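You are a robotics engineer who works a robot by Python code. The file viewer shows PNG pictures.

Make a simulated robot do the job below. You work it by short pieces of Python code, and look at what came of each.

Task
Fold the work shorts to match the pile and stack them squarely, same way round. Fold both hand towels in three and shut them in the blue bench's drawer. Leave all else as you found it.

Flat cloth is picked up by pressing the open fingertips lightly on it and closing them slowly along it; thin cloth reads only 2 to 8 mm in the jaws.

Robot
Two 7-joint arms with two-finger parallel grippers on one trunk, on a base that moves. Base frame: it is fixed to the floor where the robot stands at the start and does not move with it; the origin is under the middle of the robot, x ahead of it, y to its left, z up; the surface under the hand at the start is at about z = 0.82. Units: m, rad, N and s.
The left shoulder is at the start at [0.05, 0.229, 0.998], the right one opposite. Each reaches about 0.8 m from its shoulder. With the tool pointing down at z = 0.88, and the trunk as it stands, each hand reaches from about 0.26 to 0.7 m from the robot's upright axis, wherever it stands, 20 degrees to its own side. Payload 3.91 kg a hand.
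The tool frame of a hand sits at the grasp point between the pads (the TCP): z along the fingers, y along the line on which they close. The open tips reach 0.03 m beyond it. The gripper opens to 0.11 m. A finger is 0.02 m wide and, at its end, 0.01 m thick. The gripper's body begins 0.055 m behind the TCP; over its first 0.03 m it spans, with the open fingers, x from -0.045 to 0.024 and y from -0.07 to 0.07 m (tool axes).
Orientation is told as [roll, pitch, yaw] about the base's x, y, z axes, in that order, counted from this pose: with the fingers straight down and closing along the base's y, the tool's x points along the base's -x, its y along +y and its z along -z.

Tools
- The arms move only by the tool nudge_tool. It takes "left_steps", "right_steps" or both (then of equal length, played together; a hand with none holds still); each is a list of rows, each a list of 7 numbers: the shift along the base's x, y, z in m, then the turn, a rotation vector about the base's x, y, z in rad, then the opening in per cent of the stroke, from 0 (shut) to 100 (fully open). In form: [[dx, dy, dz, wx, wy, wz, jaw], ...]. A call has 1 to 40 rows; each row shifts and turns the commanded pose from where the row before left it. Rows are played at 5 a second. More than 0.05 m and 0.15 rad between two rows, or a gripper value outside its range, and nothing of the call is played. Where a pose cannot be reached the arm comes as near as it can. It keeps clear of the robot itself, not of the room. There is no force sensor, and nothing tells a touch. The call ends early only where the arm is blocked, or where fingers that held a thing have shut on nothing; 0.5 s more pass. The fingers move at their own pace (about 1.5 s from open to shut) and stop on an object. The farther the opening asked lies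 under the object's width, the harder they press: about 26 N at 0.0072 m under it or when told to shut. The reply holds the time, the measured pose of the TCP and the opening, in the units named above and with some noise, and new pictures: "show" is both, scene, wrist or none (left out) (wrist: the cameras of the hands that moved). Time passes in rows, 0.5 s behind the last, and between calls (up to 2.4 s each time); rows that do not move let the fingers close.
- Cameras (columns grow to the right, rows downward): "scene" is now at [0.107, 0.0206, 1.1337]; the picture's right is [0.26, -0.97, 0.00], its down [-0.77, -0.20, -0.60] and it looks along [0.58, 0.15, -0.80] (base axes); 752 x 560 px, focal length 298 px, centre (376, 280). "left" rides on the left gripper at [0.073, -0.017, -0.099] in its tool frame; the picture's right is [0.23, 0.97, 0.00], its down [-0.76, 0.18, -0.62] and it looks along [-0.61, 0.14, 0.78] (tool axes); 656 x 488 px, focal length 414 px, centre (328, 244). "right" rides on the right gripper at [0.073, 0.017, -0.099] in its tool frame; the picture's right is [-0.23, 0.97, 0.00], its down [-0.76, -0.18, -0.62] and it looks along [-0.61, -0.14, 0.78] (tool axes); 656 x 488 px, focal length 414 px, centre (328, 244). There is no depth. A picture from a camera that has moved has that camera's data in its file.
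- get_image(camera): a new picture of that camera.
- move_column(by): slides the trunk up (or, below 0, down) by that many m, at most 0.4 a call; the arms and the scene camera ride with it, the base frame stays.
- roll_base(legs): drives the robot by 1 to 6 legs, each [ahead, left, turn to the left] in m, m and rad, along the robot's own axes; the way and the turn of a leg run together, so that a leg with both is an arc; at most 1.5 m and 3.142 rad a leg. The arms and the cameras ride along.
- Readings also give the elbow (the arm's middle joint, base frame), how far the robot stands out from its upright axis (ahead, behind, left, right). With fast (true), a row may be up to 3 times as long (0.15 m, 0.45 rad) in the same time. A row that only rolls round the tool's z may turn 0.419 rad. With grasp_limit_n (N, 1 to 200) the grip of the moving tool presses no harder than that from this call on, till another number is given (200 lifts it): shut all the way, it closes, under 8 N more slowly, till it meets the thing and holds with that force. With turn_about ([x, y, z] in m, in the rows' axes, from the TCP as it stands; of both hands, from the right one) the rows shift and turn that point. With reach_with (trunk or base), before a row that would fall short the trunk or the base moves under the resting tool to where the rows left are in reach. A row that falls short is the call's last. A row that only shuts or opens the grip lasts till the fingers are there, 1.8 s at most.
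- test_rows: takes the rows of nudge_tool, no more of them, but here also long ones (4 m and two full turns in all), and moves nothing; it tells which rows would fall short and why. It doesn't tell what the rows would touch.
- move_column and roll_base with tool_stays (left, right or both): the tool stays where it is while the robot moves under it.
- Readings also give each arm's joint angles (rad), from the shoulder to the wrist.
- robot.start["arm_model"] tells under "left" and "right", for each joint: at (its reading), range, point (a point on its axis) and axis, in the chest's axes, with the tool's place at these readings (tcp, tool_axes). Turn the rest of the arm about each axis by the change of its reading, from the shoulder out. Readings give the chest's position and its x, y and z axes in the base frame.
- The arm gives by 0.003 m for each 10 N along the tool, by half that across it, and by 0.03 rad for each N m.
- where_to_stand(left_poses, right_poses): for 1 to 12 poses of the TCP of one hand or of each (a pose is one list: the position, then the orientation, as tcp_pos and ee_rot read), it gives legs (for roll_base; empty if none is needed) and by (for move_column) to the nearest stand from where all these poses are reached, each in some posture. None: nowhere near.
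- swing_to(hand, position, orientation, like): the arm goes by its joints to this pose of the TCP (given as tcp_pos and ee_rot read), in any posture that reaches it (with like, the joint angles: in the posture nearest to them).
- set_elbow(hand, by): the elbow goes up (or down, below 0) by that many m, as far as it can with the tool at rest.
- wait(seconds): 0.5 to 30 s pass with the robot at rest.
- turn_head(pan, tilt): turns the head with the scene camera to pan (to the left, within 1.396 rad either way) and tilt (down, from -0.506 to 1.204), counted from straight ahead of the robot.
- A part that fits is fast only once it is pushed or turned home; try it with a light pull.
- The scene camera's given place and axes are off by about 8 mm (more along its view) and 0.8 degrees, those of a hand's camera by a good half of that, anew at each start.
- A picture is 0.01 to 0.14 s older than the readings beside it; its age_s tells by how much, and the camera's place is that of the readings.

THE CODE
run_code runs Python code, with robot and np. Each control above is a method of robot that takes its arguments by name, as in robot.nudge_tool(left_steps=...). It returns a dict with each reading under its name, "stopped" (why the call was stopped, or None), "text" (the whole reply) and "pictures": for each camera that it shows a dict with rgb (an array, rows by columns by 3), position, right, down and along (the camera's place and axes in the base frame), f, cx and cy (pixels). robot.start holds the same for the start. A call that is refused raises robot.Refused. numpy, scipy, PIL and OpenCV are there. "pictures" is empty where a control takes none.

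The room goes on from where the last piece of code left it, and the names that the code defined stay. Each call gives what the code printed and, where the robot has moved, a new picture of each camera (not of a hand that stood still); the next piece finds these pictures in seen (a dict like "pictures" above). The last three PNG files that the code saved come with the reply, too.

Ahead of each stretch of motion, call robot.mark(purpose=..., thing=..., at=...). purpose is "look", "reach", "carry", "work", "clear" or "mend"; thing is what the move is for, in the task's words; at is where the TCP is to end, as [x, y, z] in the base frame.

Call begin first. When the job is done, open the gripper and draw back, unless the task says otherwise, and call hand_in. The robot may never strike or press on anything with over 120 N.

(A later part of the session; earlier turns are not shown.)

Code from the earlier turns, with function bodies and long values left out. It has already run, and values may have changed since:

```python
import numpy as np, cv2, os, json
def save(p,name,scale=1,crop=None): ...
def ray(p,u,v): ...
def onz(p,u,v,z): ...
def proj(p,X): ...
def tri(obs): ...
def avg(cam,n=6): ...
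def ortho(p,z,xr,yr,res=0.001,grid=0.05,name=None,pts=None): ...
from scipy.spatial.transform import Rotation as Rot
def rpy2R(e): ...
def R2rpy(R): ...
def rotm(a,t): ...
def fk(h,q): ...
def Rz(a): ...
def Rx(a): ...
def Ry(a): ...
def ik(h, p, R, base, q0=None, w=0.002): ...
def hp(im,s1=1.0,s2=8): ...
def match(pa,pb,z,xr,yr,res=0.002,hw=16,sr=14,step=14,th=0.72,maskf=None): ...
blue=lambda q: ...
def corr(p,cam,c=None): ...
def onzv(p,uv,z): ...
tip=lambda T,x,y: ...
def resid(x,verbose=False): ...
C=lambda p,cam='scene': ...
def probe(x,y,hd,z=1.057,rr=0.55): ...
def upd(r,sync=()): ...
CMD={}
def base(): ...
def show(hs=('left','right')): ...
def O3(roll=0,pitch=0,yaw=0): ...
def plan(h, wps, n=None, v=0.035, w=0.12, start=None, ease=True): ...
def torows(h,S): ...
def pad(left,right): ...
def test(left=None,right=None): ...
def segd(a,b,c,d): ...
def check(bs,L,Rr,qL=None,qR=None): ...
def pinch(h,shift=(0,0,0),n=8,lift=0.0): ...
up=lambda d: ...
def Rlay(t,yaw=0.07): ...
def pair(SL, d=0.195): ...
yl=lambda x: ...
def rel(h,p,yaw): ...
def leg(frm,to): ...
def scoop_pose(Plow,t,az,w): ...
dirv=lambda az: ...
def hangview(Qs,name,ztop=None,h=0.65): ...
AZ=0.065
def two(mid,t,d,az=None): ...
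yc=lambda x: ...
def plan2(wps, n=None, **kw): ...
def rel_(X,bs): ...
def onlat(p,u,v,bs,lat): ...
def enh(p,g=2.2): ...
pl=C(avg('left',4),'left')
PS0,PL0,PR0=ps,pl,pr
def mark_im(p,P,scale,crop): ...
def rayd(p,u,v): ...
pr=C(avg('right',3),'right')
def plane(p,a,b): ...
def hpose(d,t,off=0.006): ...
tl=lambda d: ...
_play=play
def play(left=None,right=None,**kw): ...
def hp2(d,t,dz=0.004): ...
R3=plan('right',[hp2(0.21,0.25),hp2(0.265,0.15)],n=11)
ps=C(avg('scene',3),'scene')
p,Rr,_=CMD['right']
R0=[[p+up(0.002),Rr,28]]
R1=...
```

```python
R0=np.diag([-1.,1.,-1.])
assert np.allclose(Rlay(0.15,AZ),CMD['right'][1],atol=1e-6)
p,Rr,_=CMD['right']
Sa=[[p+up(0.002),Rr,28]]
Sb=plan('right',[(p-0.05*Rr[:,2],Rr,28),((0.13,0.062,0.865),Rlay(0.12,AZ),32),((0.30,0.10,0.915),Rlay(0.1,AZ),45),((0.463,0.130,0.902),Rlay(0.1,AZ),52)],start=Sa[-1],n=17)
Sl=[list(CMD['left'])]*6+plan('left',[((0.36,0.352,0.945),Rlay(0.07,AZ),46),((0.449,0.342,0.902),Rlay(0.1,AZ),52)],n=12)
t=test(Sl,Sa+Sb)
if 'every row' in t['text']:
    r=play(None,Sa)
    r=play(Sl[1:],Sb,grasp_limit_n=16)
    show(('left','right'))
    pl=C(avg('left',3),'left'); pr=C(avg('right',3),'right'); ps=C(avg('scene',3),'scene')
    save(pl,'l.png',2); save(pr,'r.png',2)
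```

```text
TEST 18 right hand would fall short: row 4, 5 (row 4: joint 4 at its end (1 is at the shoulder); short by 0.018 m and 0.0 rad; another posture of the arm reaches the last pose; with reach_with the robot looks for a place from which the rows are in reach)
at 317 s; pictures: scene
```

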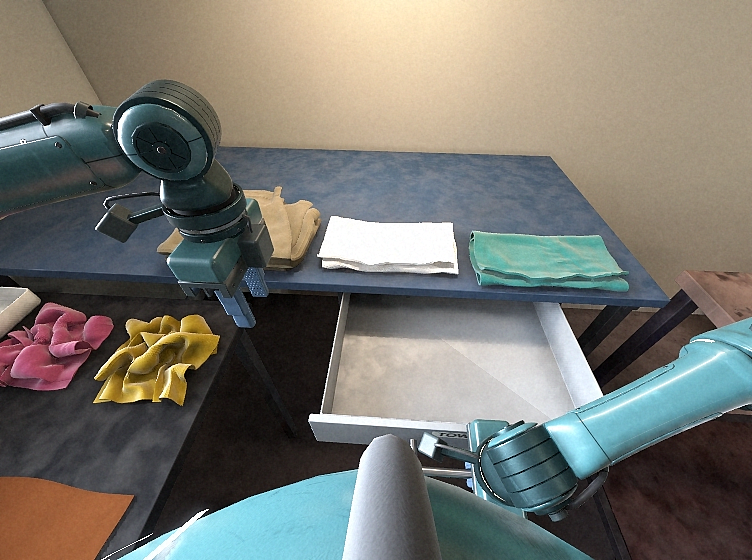

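```python
Sb=plan('right',[((0.1005,0.061,0.792),Rlay(0.0,AZ),28),((0.108,0.062,0.838),Rlay(-0.17,AZ),30),((0.16,0.072,0.875),Rlay(-0.12,AZ),34),((0.31,0.10,0.915),Rlay(0.05,AZ),45),((0.463,0.130,0.902),Rlay(0.1,AZ),52)],start=Sa[-1],n=18)
Sl=[list(CMD['left'])]*7+plan('left',[((0.36,0.352,0.945),Rlay(0.07,AZ),46),((0.449,0.342,0.902),Rlay(0.1,AZ),52)],n=12)
t=test(Sl,Sa+Sb)
if 'every row' in t['text']:
    r=play(None,Sa)
    r=play(Sl[1:],Sb,grasp_limit_n=16)
    show(('left','right'))
    pl=C(avg('left',3),'left'); pr=C(avg('right',3),'right'); ps=C(avg('scene',3),'scene')
    save(pl,'l.png',2); save(pr,'r.png',2)
```

```text
TEST 19 every row is in reach
left [0.4483 0.3422 0.9019] rot [0.098, 0.002, -1.505] w 0.0562 err mm [-0.7  0.2 -0.1] rerr [0.002 0.002 0.001] elb [0.1828, 0.512, 1.0959] q [1.452, 0.312, -1.48, 1.051, 1.379, -1.491, -0.827]
right [0.4568 0.1307 0.9036] rot [0.085, -0.004, -1.499] w 0.0575 err mm [-6.2  0.7  1.6] rerr [-0.005  0.015  0.007] elb [0.2251, -0.073, 1.1441] q [1.635, 0.23, -1.841, 1.018, -1.442, 1.328, -0.808]
base [-0.148  0.187  0.055  1.13 ] out [0.65, 0.3, 0.37, 0.35] t 321.9 stopped None
at 322 s; pictures: scene, right, left, l.png, r.png
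```

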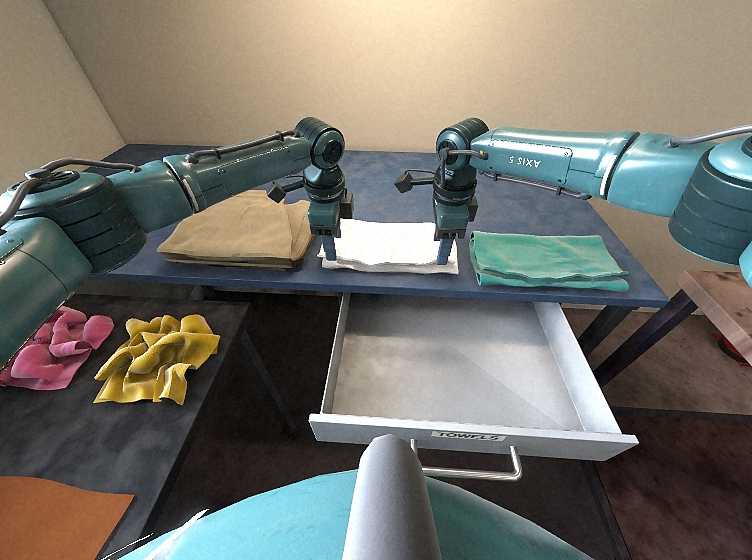

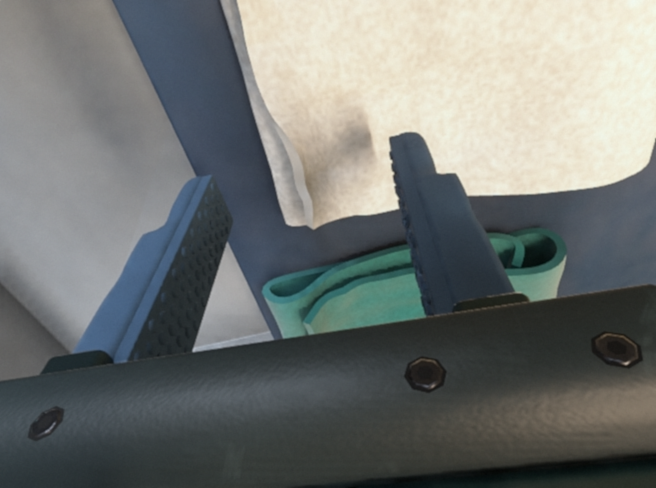

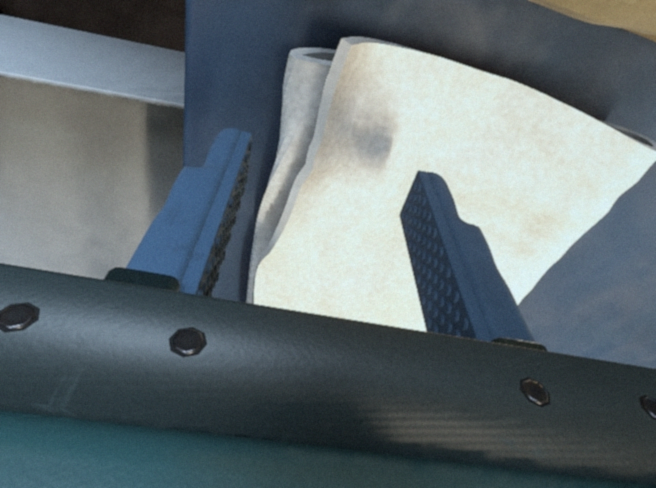

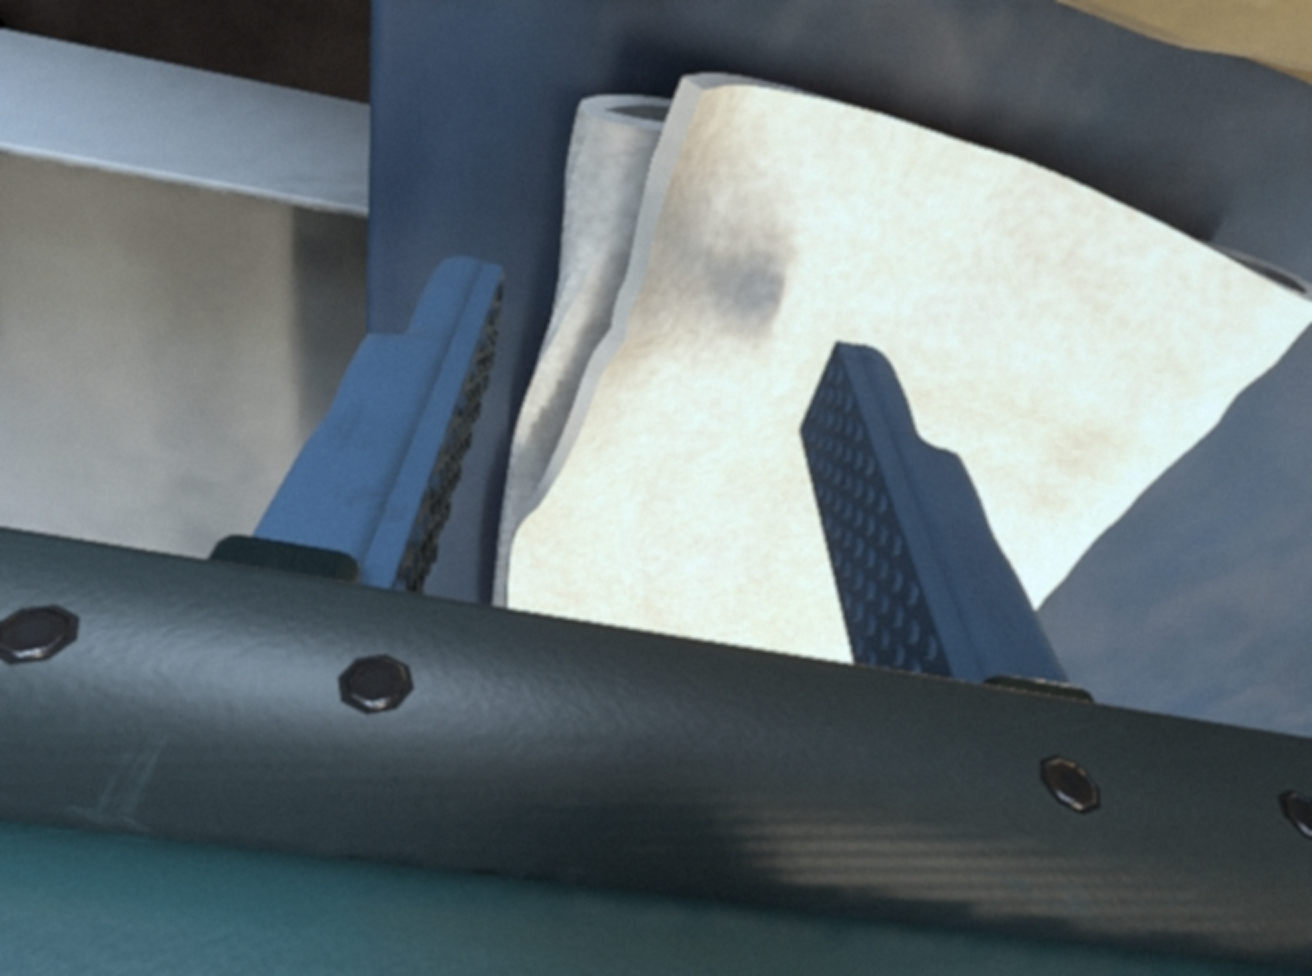

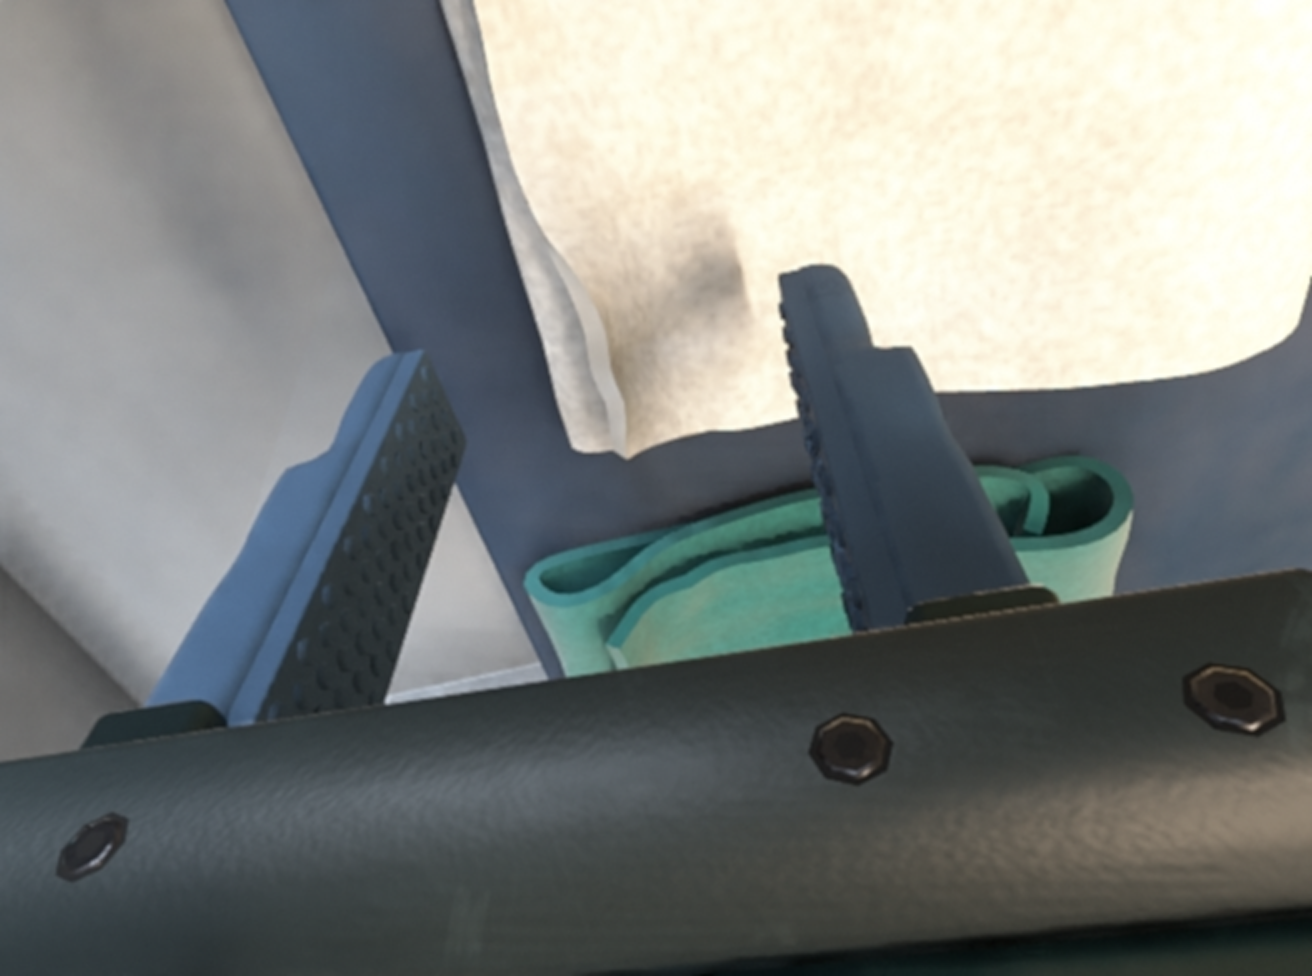

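```python
print(pr['position'],pl['position'])
print('L nose',[onz(pl,u/2,v/2,0.828).round(4) for u,v in [(578,105),(565,200),(555,300),(520,420),(505,580)]])
print('L hem',[onz(pl,u/2,v/2,0.848).round(4) for u,v in [(688,80),(650,190),(622,300),(590,390),(515,540)]])
print('R nose',[onz(pr,u/2,v/2,0.828).round(4) for u,v in [(445,20),(490,170),(520,280),(570,445)]])
print('R hem',[onz(pr,u/2,v/2,0.848).round(4) for u,v in [(470,20),(510,170),(580,290),(620,445)]])
print('L edge',onz(pl,370/2,100/2,0.82).round(4),'R edge',onz(pr,400/2,360/2,0.82).round(4))
print(tri([(pl,688/2,78/2),(PS0,230+254/4,220+438/4)]), tri([(pr,625/2,455/2),(PS0,230+950/4,220+485/4)]))
save(enh(ps,1.0) if False else ps,'s.png',4,crop=(295,280,650,490))
PL3,PR3,PS3=pl,pr,ps
```

```text
[0.46769967 0.19986766 0.99747095] [0.41678177 0.40798071 0.99476674]
L nose [array([0.4322, 0.3659, 0.828 ]), array([0.4341, 0.3476, 0.828 ]), array([0.4371, 0.3255, 0.828 ]), array([0.4361, 0.2924, 0.828 ]), array([0.4431, 0.2372, 0.828 ])]
L hem [array([0.4469, 0.3797, 0.848 ]), array([0.4462, 0.3606, 0.848 ]), array([0.4472, 0.3387, 0.848 ]), array([0.4464, 0.3171, 0.848 ]), array([0.4397, 0.2716, 0.848 ])]
R nose [array([0.4402, 0.1786, 0.828 ]), array([0.4409, 0.152 , 0.828 ]), array([0.4409, 0.1285, 0.828 ]), array([0.4422, 0.0841, 0.828 ])]
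R hem [array([0.4472, 0.1804, 0.848 ]), array([0.4475, 0.157 , 0.848 ]), array([0.4548, 0.1329, 0.848 ]), array([0.4559, 0.0955, 0.848 ])]
L edge [0.3944 0.3538 0.82  ] R edge [0.407  0.1109 0.82  ]
(array([0.44609707, 0.38044487, 0.84780822]), [array([-1.5, -2.4]), array([ 0.4, -0.4])]) (array([0.45715799, 0.09304159, 0.85044642]), [array([1.5, 2.1]), array([-0.6,  0.4])])
at 322 s; pictures: s.png
```

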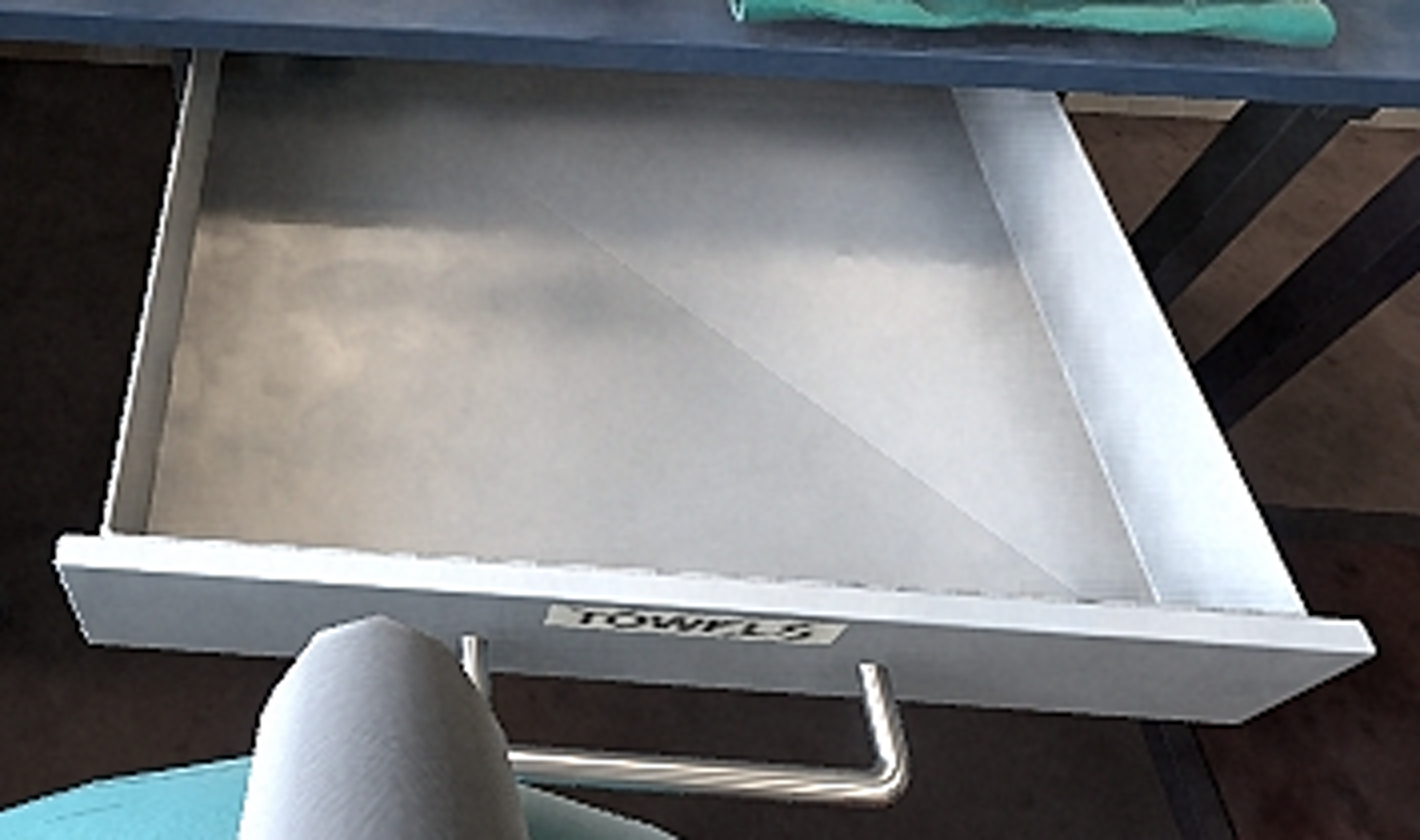

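```python
S=lambda u,v:(295+u/4-.375,280+v/4-.375)
for z in (0.785,0.79,0.795):
    print(z,[onz(ps,*S(u,v),z).round(3)[:2] for u,v in [(55,563),(1378,652),(60,535),(1360,620)]])
print('bottom of front')
for z in (0.685,0.69,0.70): print(z,[onz(ps,*S(u,v),z).round(3)[:2] for u,v in [(90,643),(1242,722)]])
print('wall tops')
for z in (0.77,0.78): print(z,[onz(ps,*S(u,v),z).round(3)[:2] for u,v in [(110,530),(194,52),(1300,612),(1052,92)]])
print('floor')
for z in (0.69,0.70,0.71): print(z,[onz(ps,*S(u,v),z).round(3)[:2] for u,v in [(148,535),(220,56),(1157,600),(950,90)]])
# floor / right wall line in the right camera, left wall in the left camera
n1=plane(ps,S(1157,600),S(950,90)); 
n2=plane(pr,(0,565/2),(145/2,705/2))
print('left cam wall',[onz(pl,u/2,v/2,z).round(3) for u,v,z in [(0,150,0.78),(365,213,0.78),(0,30,0.70),(365,100,0.70),(0,30,0.69)]])
print('right cam',[onz(pr,u/2,v/2,z).round(3) for u,v,z in [(390,697,0.78),(540,662,0.78),(0,565,0.7),(145,705,0.7)]])
```

```text
0.785 [array([0.133, 0.318]), array([ 0.167, -0.174]), array([0.144, 0.319]), array([ 0.178, -0.172])]
0.79 [array([0.132, 0.317]), array([ 0.165, -0.17 ]), array([0.142, 0.318]), array([ 0.176, -0.168])]
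0.795 [array([0.13 , 0.316]), array([ 0.163, -0.166]), array([0.14 , 0.317]), array([ 0.173, -0.165])]
bottom of front
0.685 [array([0.135, 0.319]), array([ 0.169, -0.179])]
0.69 [array([0.133, 0.318]), array([ 0.167, -0.176])]
0.7 [array([0.131, 0.316]), array([ 0.164, -0.169])]
wall tops
0.77 [array([0.154, 0.304]), array([0.415, 0.324]), array([ 0.184, -0.162]), array([ 0.449, -0.145])]
0.78 [array([0.15 , 0.302]), array([0.406, 0.322]), array([ 0.18 , -0.155]), array([ 0.439, -0.138])]
floor
0.69 [array([0.182, 0.303]), array([0.485, 0.328]), array([ 0.214, -0.157]), array([ 0.518, -0.136])]
0.7 [array([0.179, 0.301]), array([0.476, 0.326]), array([ 0.21 , -0.151]), array([ 0.509, -0.13 ])]
0.71 [array([0.175, 0.3  ]), array([0.467, 0.323]), array([ 0.206, -0.145]), array([ 0.499, -0.125])]
left cam wall [array([0.309, 0.307, 0.78 ]), array([0.391, 0.313, 0.78 ]), array([0.274, 0.307, 0.7  ]), array([0.377, 0.316, 0.7  ]), array([0.269, 0.303, 0.69 ])]
right cam [array([ 0.338, -0.054,  0.78 ]), array([ 0.401, -0.048,  0.78 ]), array([ 0.156, -0.015,  0.7  ]), array([ 0.166, -0.122,  0.7  ])]
at 322 s; pictures: none, as the robot has not moved
```

```python
robot.mark(purpose='reach',thing='folded white hand towel, pinch all three layers',at=[0.476,0.131,0.856])
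Sl=plan('left',[((0.4525,0.342,0.875),Rlay(0.1,AZ),49),((0.453,0.342,0.8555),Rlay(0.1,AZ),48)],n=5)
Sr=plan('right',[((0.460,0.130,0.875),Rlay(0.1,AZ),49),((0.460,0.130,0.854),Rlay(0.1,AZ),48)],n=5)
r=play(Sl,Sr)
show(('left','right'))
```

```text
left [0.4523 0.3415 0.8578] rot [0.103, 0.002, -1.501] w 0.053 err mm [-0.7 -0.5  2.3] rerr [ 0.002 -0.003  0.005] elb [0.183, 0.5029, 1.0741] q [1.381, 0.281, -1.492, 0.984, 1.335, -1.414, -0.85]
right [0.4531 0.1309 0.8563] rot [0.089, -0.002, -1.501] w 0.0546 err mm [-6.9  0.9  2.3] rerr [-0.003  0.011  0.005] elb [0.2249, -0.0699, 1.119] q [1.555, 0.222, -1.868, 1.004, -1.484, 1.25, -0.798]
base [-0.148  0.187  0.055  1.13 ] out [0.66, 0.3, 0.36, 0.35] t 323.3 stopped None
at 323 s; pictures: scene, right, left
```

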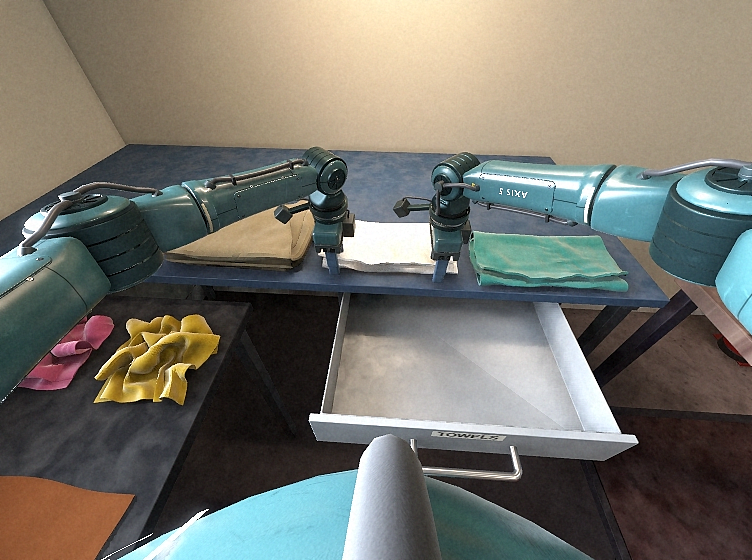

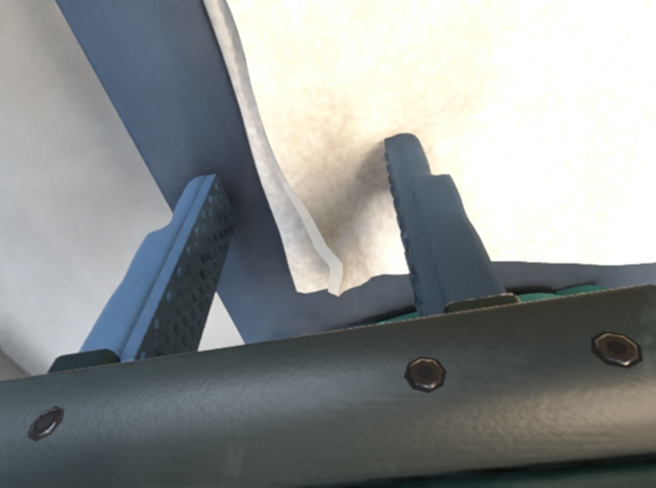

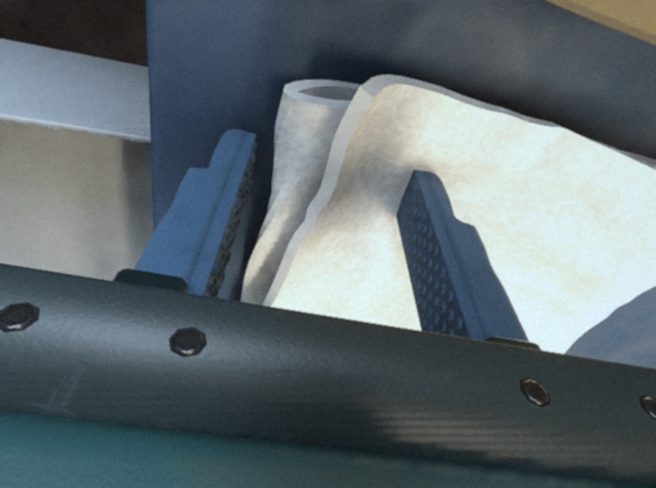

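```python
CMD['right'][0]=CMD['right'][0]+np.array([-0.0065,0.0008,0.0016]);CMD['right'][1]=Rot.from_rotvec([-0.004,0.013,0.006]).as_matrix()@CMD['right'][1]
Sl=pinch('left',0.016*dirv(AZ),n=7,lift=0.0018)
Sr=pinch('right',0.019*dirv(AZ),n=7,lift=0.0018)
for s in Sr: s[0]=s[0]-up(0.0012)
r=play(Sl,Sr)
show(('left','right'))
pl=C(avg('left',3),'left'); pr=C(avg('right',3),'right')
save(pl,'l.png',3,crop=(170,20,570,330)); save(pr,'r.png',3,crop=(140,20,540,350))
```

```text
left [0.468  0.3415 0.8597] rot [0.107, 0.0, -1.508] w 0.0104 err mm [-1.  -1.5  2.4] rerr [ 0.    -0.007 -0.002] elb [0.1873, 0.4859, 1.075] q [1.388, 0.225, -1.482, 0.862, 1.34, -1.407, -0.925]
right [0.4721 0.1324 0.8576] rot [0.092, -0.002, -1.501] w 0.0112 err mm [-0.4  0.4  3.8] rerr [ 0.001 -0.005 -0.001] elb [0.226, -0.051, 1.1139] q [1.538, 0.162, -1.852, 0.859, -1.468, 1.264, -0.881]
base [-0.148  0.187  0.055  1.13 ] out [0.67, 0.3, 0.34, 0.33] t 325.3 stopped None
at 326 s; pictures: scene, right, left, l.png, r.png
```

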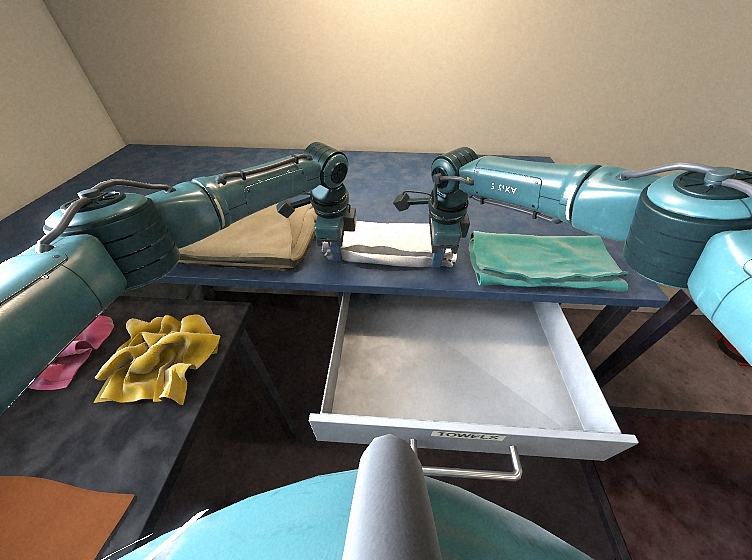

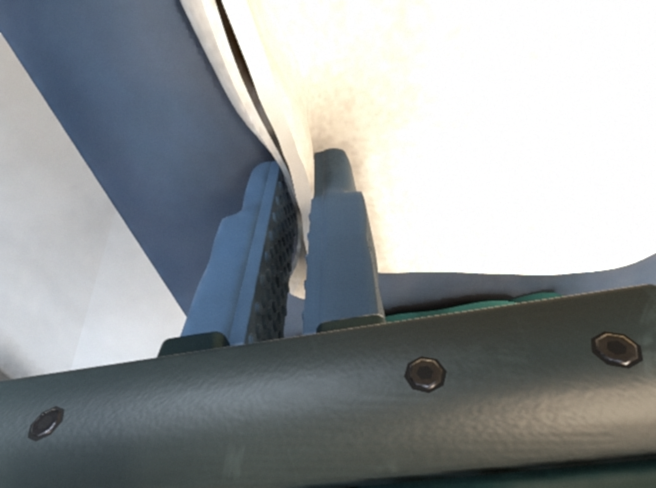

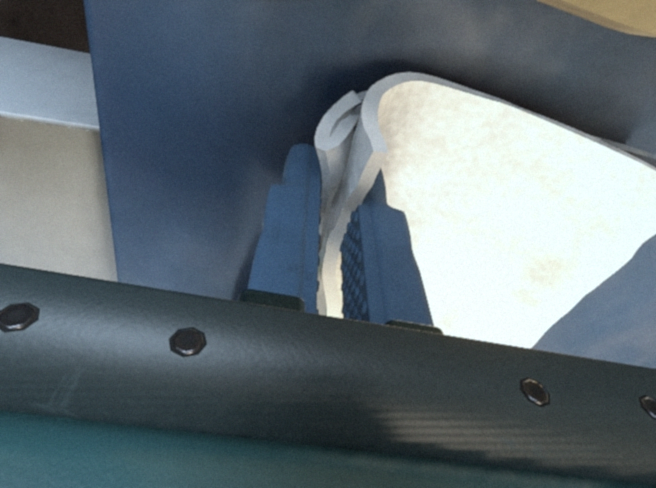

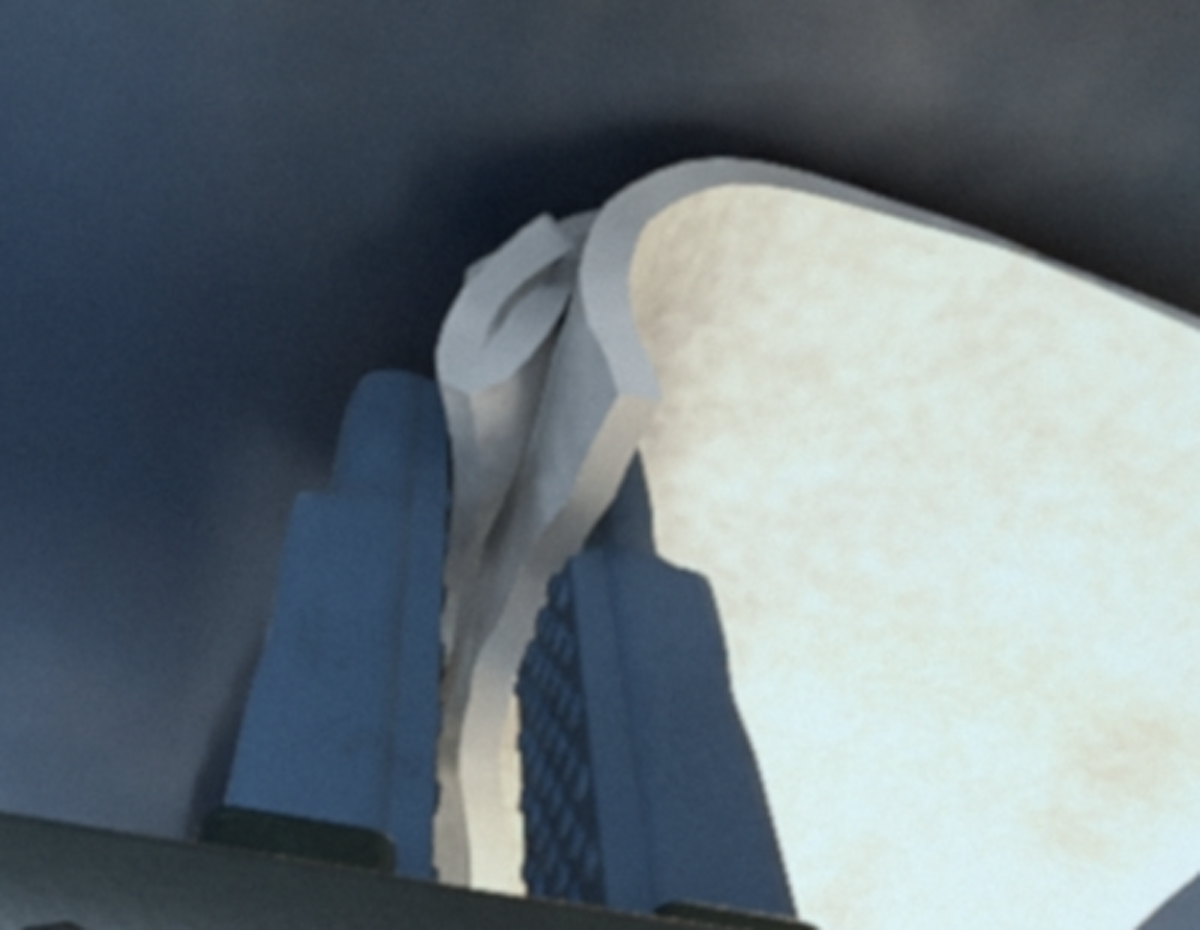

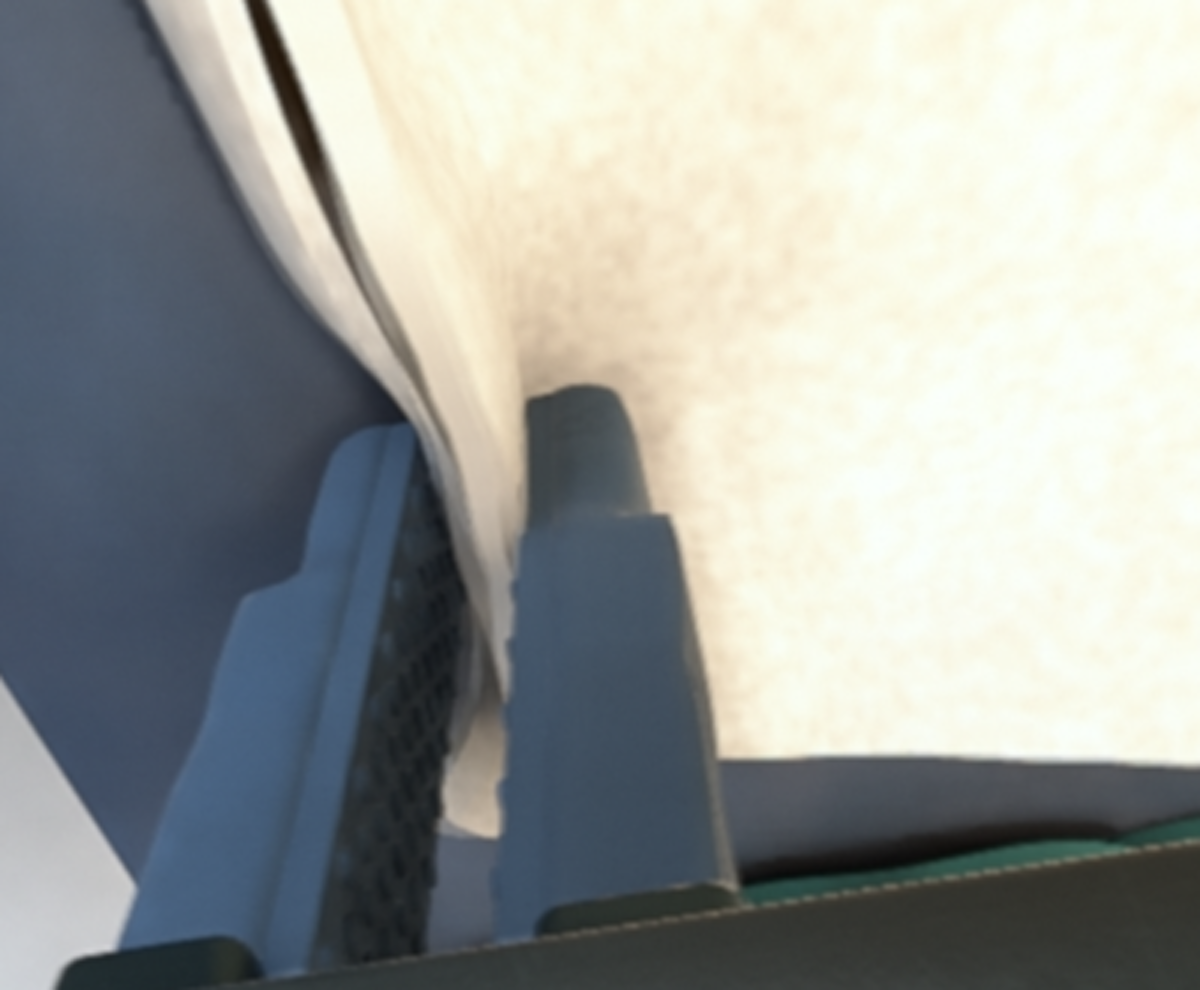

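```python
def pairw(wps,n=None,start=(None,None),**kw):
    # wps: (x,y,z,tilt,spread,jaw) of the midpoint
    L=[];Rr=[]
    for x,y,z,t,d,j in wps:
        a,b=two([x,y,z],t,d);L.append((a[0],a[1],j));Rr.append((b[0],b[1],j))
    if n is None: n=max(len(plan('left',L,start=start[0],**kw)),len(plan('right',Rr,start=start[1],**kw)))
    return plan('left',L,n=n,start=start[0],**kw),plan('right',Rr,n=n,start=start[1],**kw)
print(CMD['left'][0],CMD['right'][0],np.linalg.norm(CMD['left'][0]-CMD['right'][0]))
D=0.212
A1=pairw([(0.468,0.237,0.895,0.12,D,0),(0.435,0.228,0.965,0.15,D,0),(0.375,0.19,0.995,0.1,D,0),(0.358,0.12,0.99,0.05,D,0),(0.356,0.088,0.955,0.05,D,0)],n=15)
A2=pairw([(0.356,0.088,0.895,0.1,D,0),(0.335,0.0865,0.855,0.2,D,0),(0.28,0.083,0.79,0.15,D,0),(0.24,0.080,0.749,0.0,D,0)],n=12,start=(A1[0][-1],A1[1][-1]))
t=test(A1[0]+A2[0],A1[1]+A2[1])
```

```text
[0.46896621 0.34303927 0.8573    ] [0.47245988 0.13203413 0.8538    ] 0.21106307979672712
TEST 27 every row is in reach
at 326 s; pictures: scene
```

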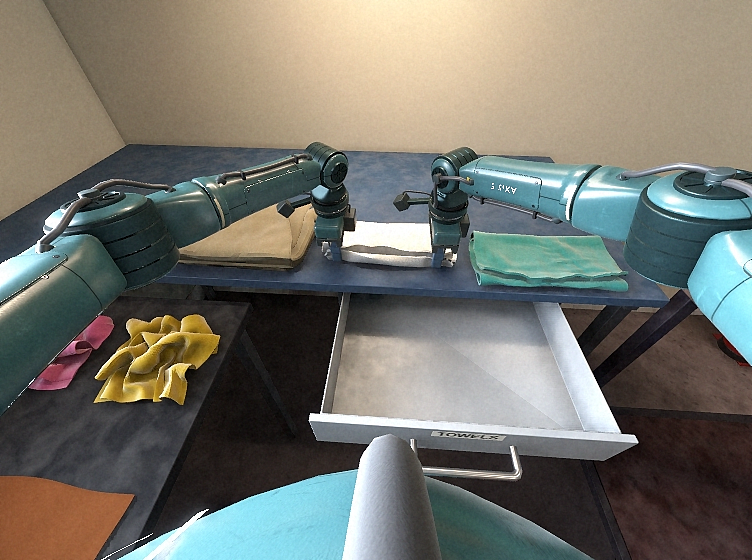

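```python
robot.mark(purpose='carry',thing='folded white hand towel into the drawer',at=[0.247,-0.026,0.749])
A1=pairw([(0.468,0.237,0.895,0.12,D,0),(0.435,0.234,0.965,0.15,D,0),(0.376,0.222,0.997,0.08,D,0),(0.356,0.15,0.995,0.03,D,0),(0.356,0.088,0.955,0.05,D,0)],n=16)
r=play(*A1)
show(('left','right'))
ps=C(avg('scene',3),'scene'); save(ps,'s.png',4,crop=(330,200,630,400))
```

```text
left [0.3487 0.193  0.955 ] rot [0.047, 0.0, -1.51] w 0.0083 err mm [-0.4 -0.8  0. ] rerr [-0.     0.003 -0.004] elb [0.197, 0.4561, 1.1221] q [1.541, 0.127, -1.477, 1.332, 1.477, -1.634, -0.372]
right [ 0.3627 -0.0181  0.9558] rot [0.046, -0.002, -1.508] w 0.0075 err mm [-0.2 -0.3  0.8] rerr [-0.002  0.004 -0.002] elb [0.1499, -0.2359, 1.181] q [1.826, 0.81, -1.869, 1.672, -1.442, 1.412, -0.744]
base [-0.147  0.187  0.055  1.129] out [0.55, 0.3, 0.31, 0.51] t 330.1 stopped None
at 330 s; pictures: scene, right, left, s.png
```

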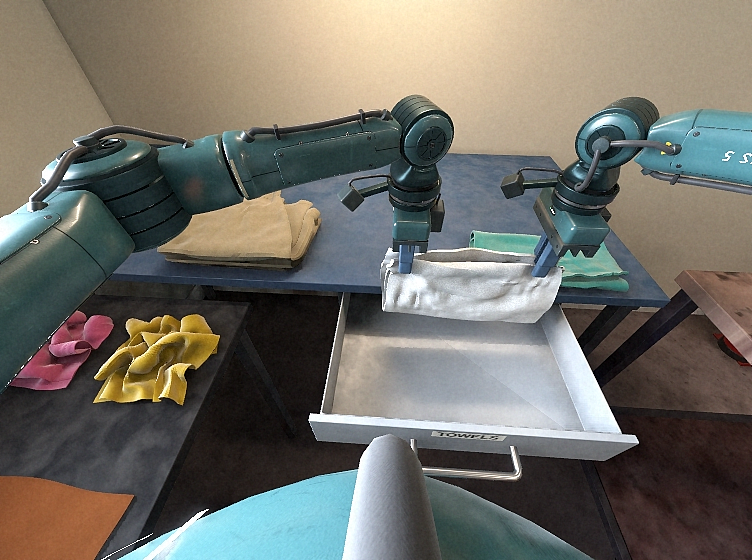

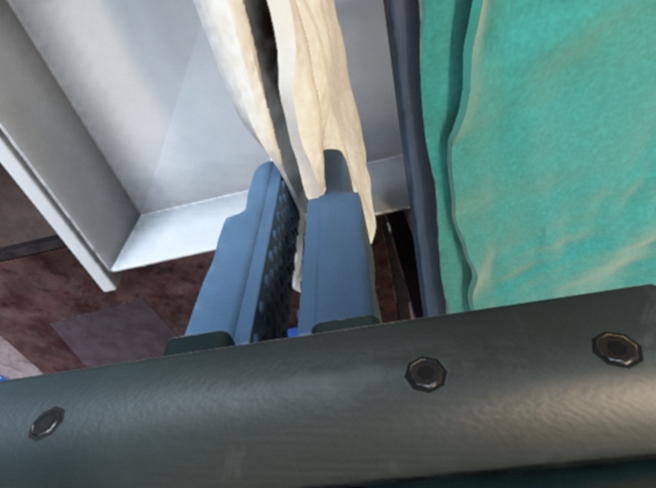

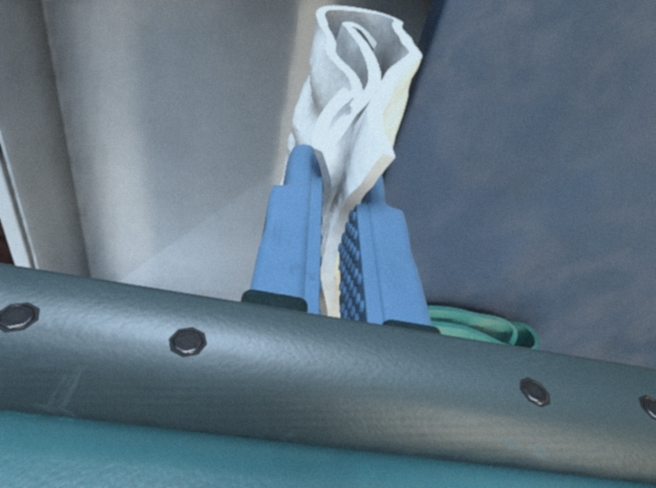

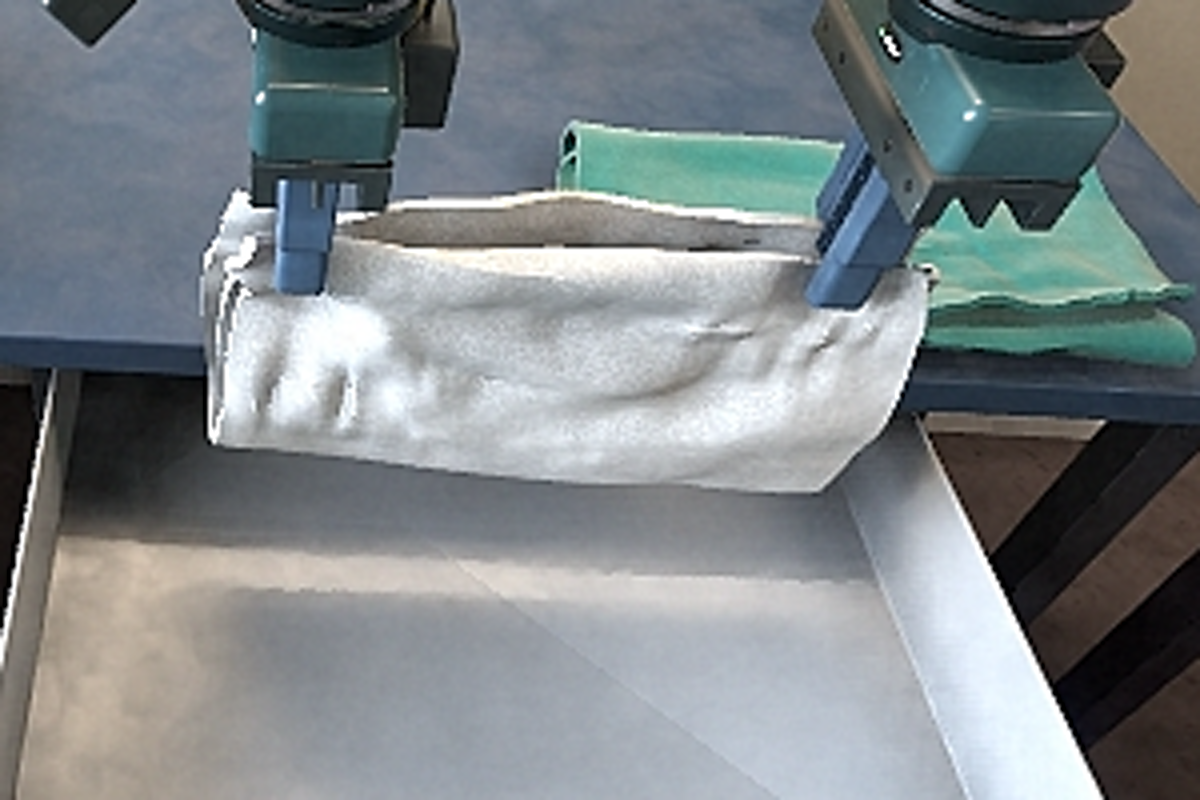

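```python
pl=C(avg('left',3),'left'); pr=C(avg('right',3),'right')
print('floor corner',[onz(pr,140,214,z).round(3) for z in (0.69,0.70,0.71)])
print('wall top at front',[onz(pr,112,270,z).round(3) for z in (0.77,0.78,0.79)])
print('front top outer corner',tri([(pr,106,291),(PS3,*S(1378,652))]))
# floor/right wall line from two cameras
a=plane(PS3,S(1157,600),S(950,90)); b=plane(pr,(140,214),(402,156)); c=plane(pr,(140,214),(20,20))
A=np.array([a[0],b[0],c[0]]);print('corner',np.linalg.solve(A,[a[1],b[1],c[1]]))
print('towel bottom left',tri([(pl,320,10),(ps,330+215/4,200+440/4)]))
for u,v in [(215,440),(520,478),(820,490)]:
    o,d=ray(ps,330+u/4,200+v/4);print((o+d*(0.35-o[0])/d[0]).round(3))
save(pl,'l.png',4,crop=(260,0,460,220))
```

```text
floor corner [array([ 0.164, -0.157,  0.69 ]), array([ 0.17 , -0.152,  0.7  ]), array([ 0.176, -0.146,  0.71 ])]
wall top at front [array([ 0.162, -0.162,  0.77 ]), array([ 0.17 , -0.155,  0.78 ]), array([ 0.178, -0.147,  0.79 ])]
front top outer corner (array([ 0.16346535, -0.16687187,  0.79271538]), [array([0.2, 0.8]), array([-0.5,  0.1])])
corner [ 0.1844324  -0.13745928  0.7243554 ]
towel bottom left (array([0.34167908, 0.22429901, 0.81484077]), [array([-0. , -2.8]), array([ 0.6, -0.1])])
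[0.35  0.226 0.804]
[0.35  0.077 0.799]
[ 0.35  -0.058  0.814]
at 330 s; pictures: l.png
```

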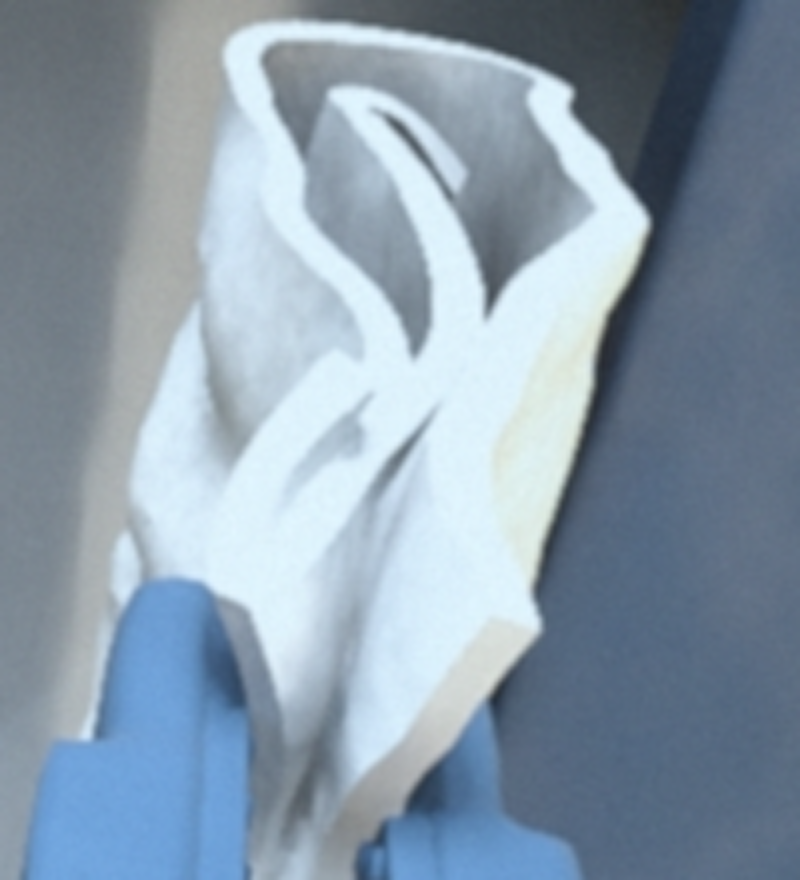

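```python
A2=pairw([(0.36,0.088,0.885,0.22,D,0),(0.352,0.0875,0.845,0.28,D,0),(0.29,0.0835,0.787,0.2,D,0),(0.232,0.0795,0.751,0.0,D,0)],n=13)
t=test(*A2)
if 'every row' in t['text']:
    r=play(*A2)
    show(('left','right'))
    ps=C(avg('scene',3),'scene'); save(ps,'s.png',4,crop=(310,260,640,480))
```

```text
TEST 13 every row is in reach
left [0.2254 0.1851 0.7517] rot [0.0, 0.002, -1.502] w 0.0081 err mm [ 0.3 -0.2  0.7] rerr [0.002 0.    0.004] elb [0.1701, 0.4719, 1.0079] q [1.175, 0.183, -1.726, 1.613, 1.164, -1.375, -0.061]
right [ 0.2381 -0.0263  0.7525] rot [0.0, 0.0, -1.509] w 0.0075 err mm [-0.8 -0.   1.5] rerr [-0.    -0.    -0.003] elb [0.1331, -0.2589, 1.0999] q [1.475, 0.904, -2.107, 1.96, -1.892, 1.038, -0.412]
base [-0.148  0.187  0.055  1.13 ] out [0.43, 0.3, 0.32, 0.53] t 333.2 stopped None
at 333 s; pictures: scene, right, left, s.png
```

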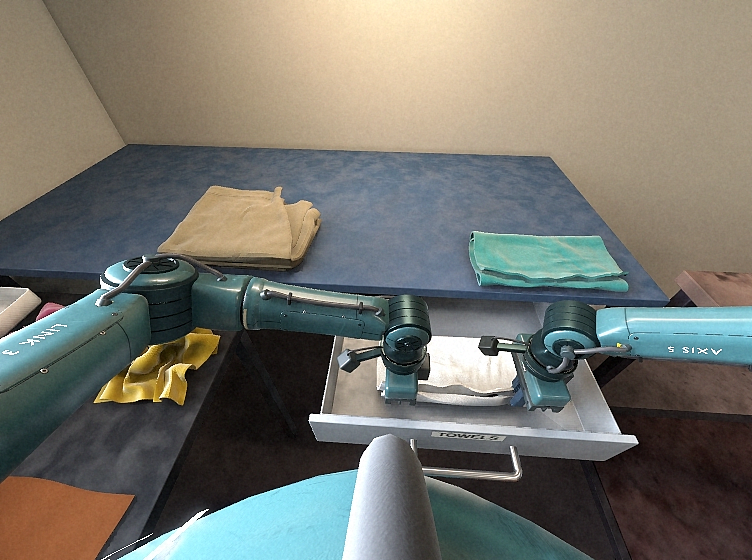

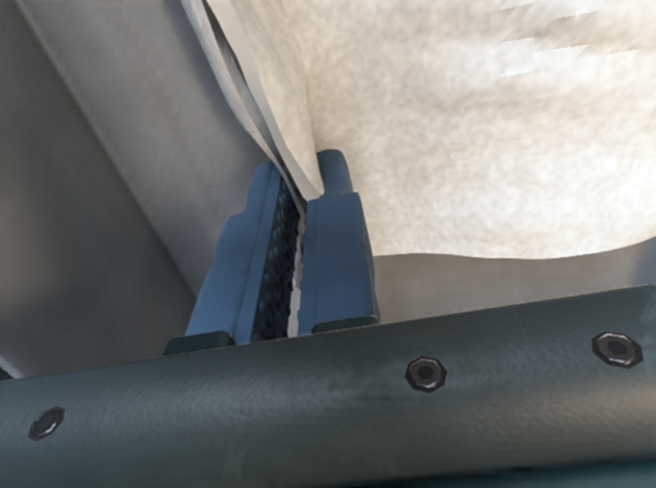

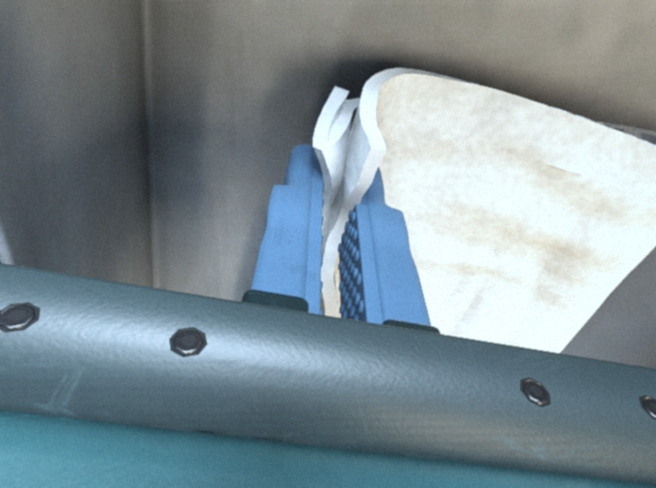

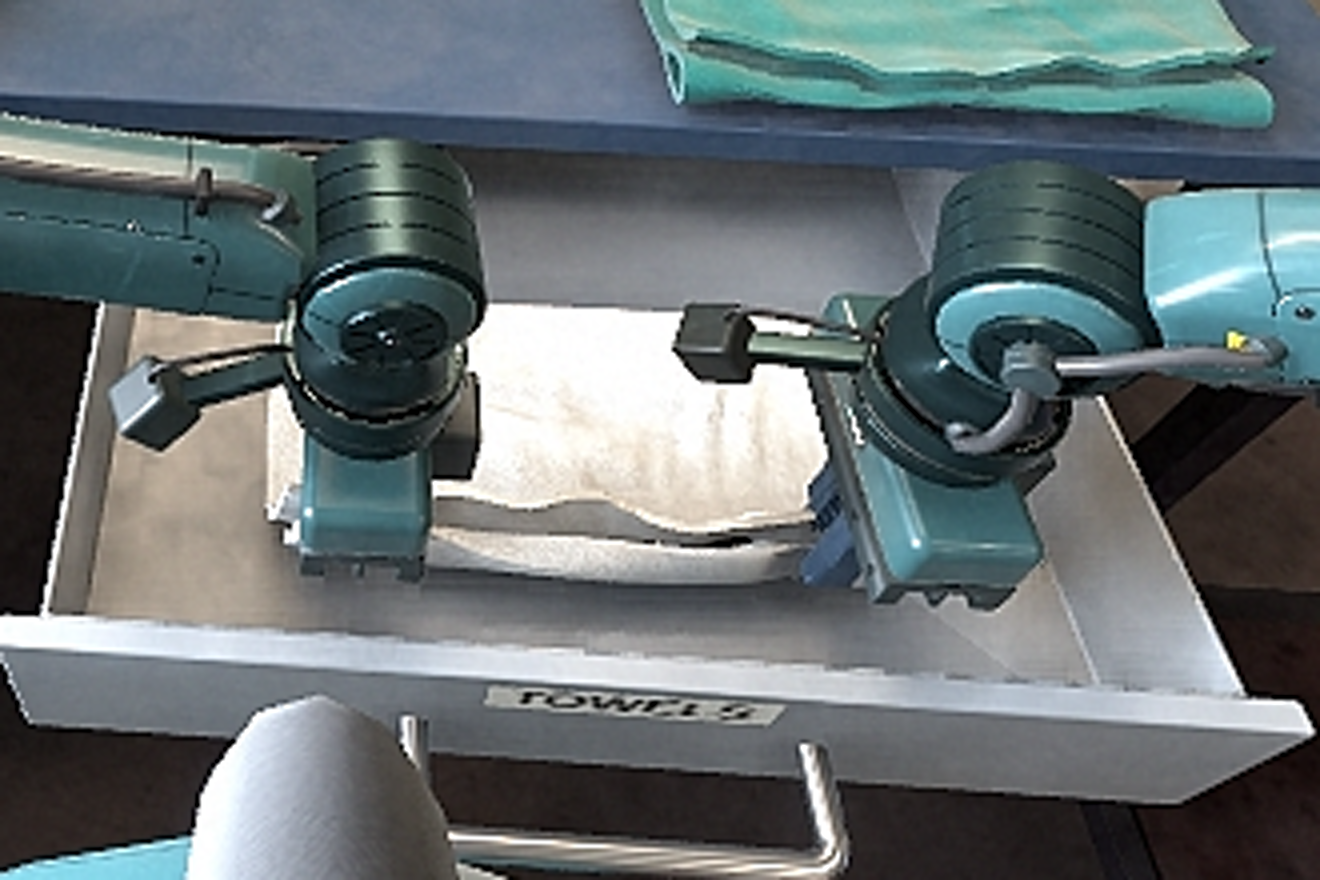

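```python
robot.mark(purpose='clear',thing='folded white hand towel',at=[0.24,-0.026,0.90])
A3=pairw([(0.215,0.0785,0.751,0.0,D,44)],n=4,ease=False)
r=play(*A3)
show(('left','right'))
```

```text
left [0.208  0.184  0.7514] rot [0.002, 0.002, -1.502] w 0.0481 err mm [-0.1 -0.3  0.4] rerr [ 0.002 -0.002  0.004] elb [0.1701, 0.4739, 1.01] q [1.182, 0.188, -1.756, 1.674, 1.154, -1.37, 0.002]
right [ 0.2218 -0.0282  0.7517] rot [0.001, -0.002, -1.509] w 0.0489 err mm [-0.1 -0.9  0.7] rerr [-0.002 -0.001 -0.003] elb [0.126, -0.266, 1.0992] q [1.47, 0.934, -2.119, 2.019, -1.941, 1.042, -0.368]
base [-0.147  0.187  0.055  1.13 ] out [0.41, 0.3, 0.32, 0.54] t 334.4 stopped None
at 334 s; pictures: scene, right, left
```

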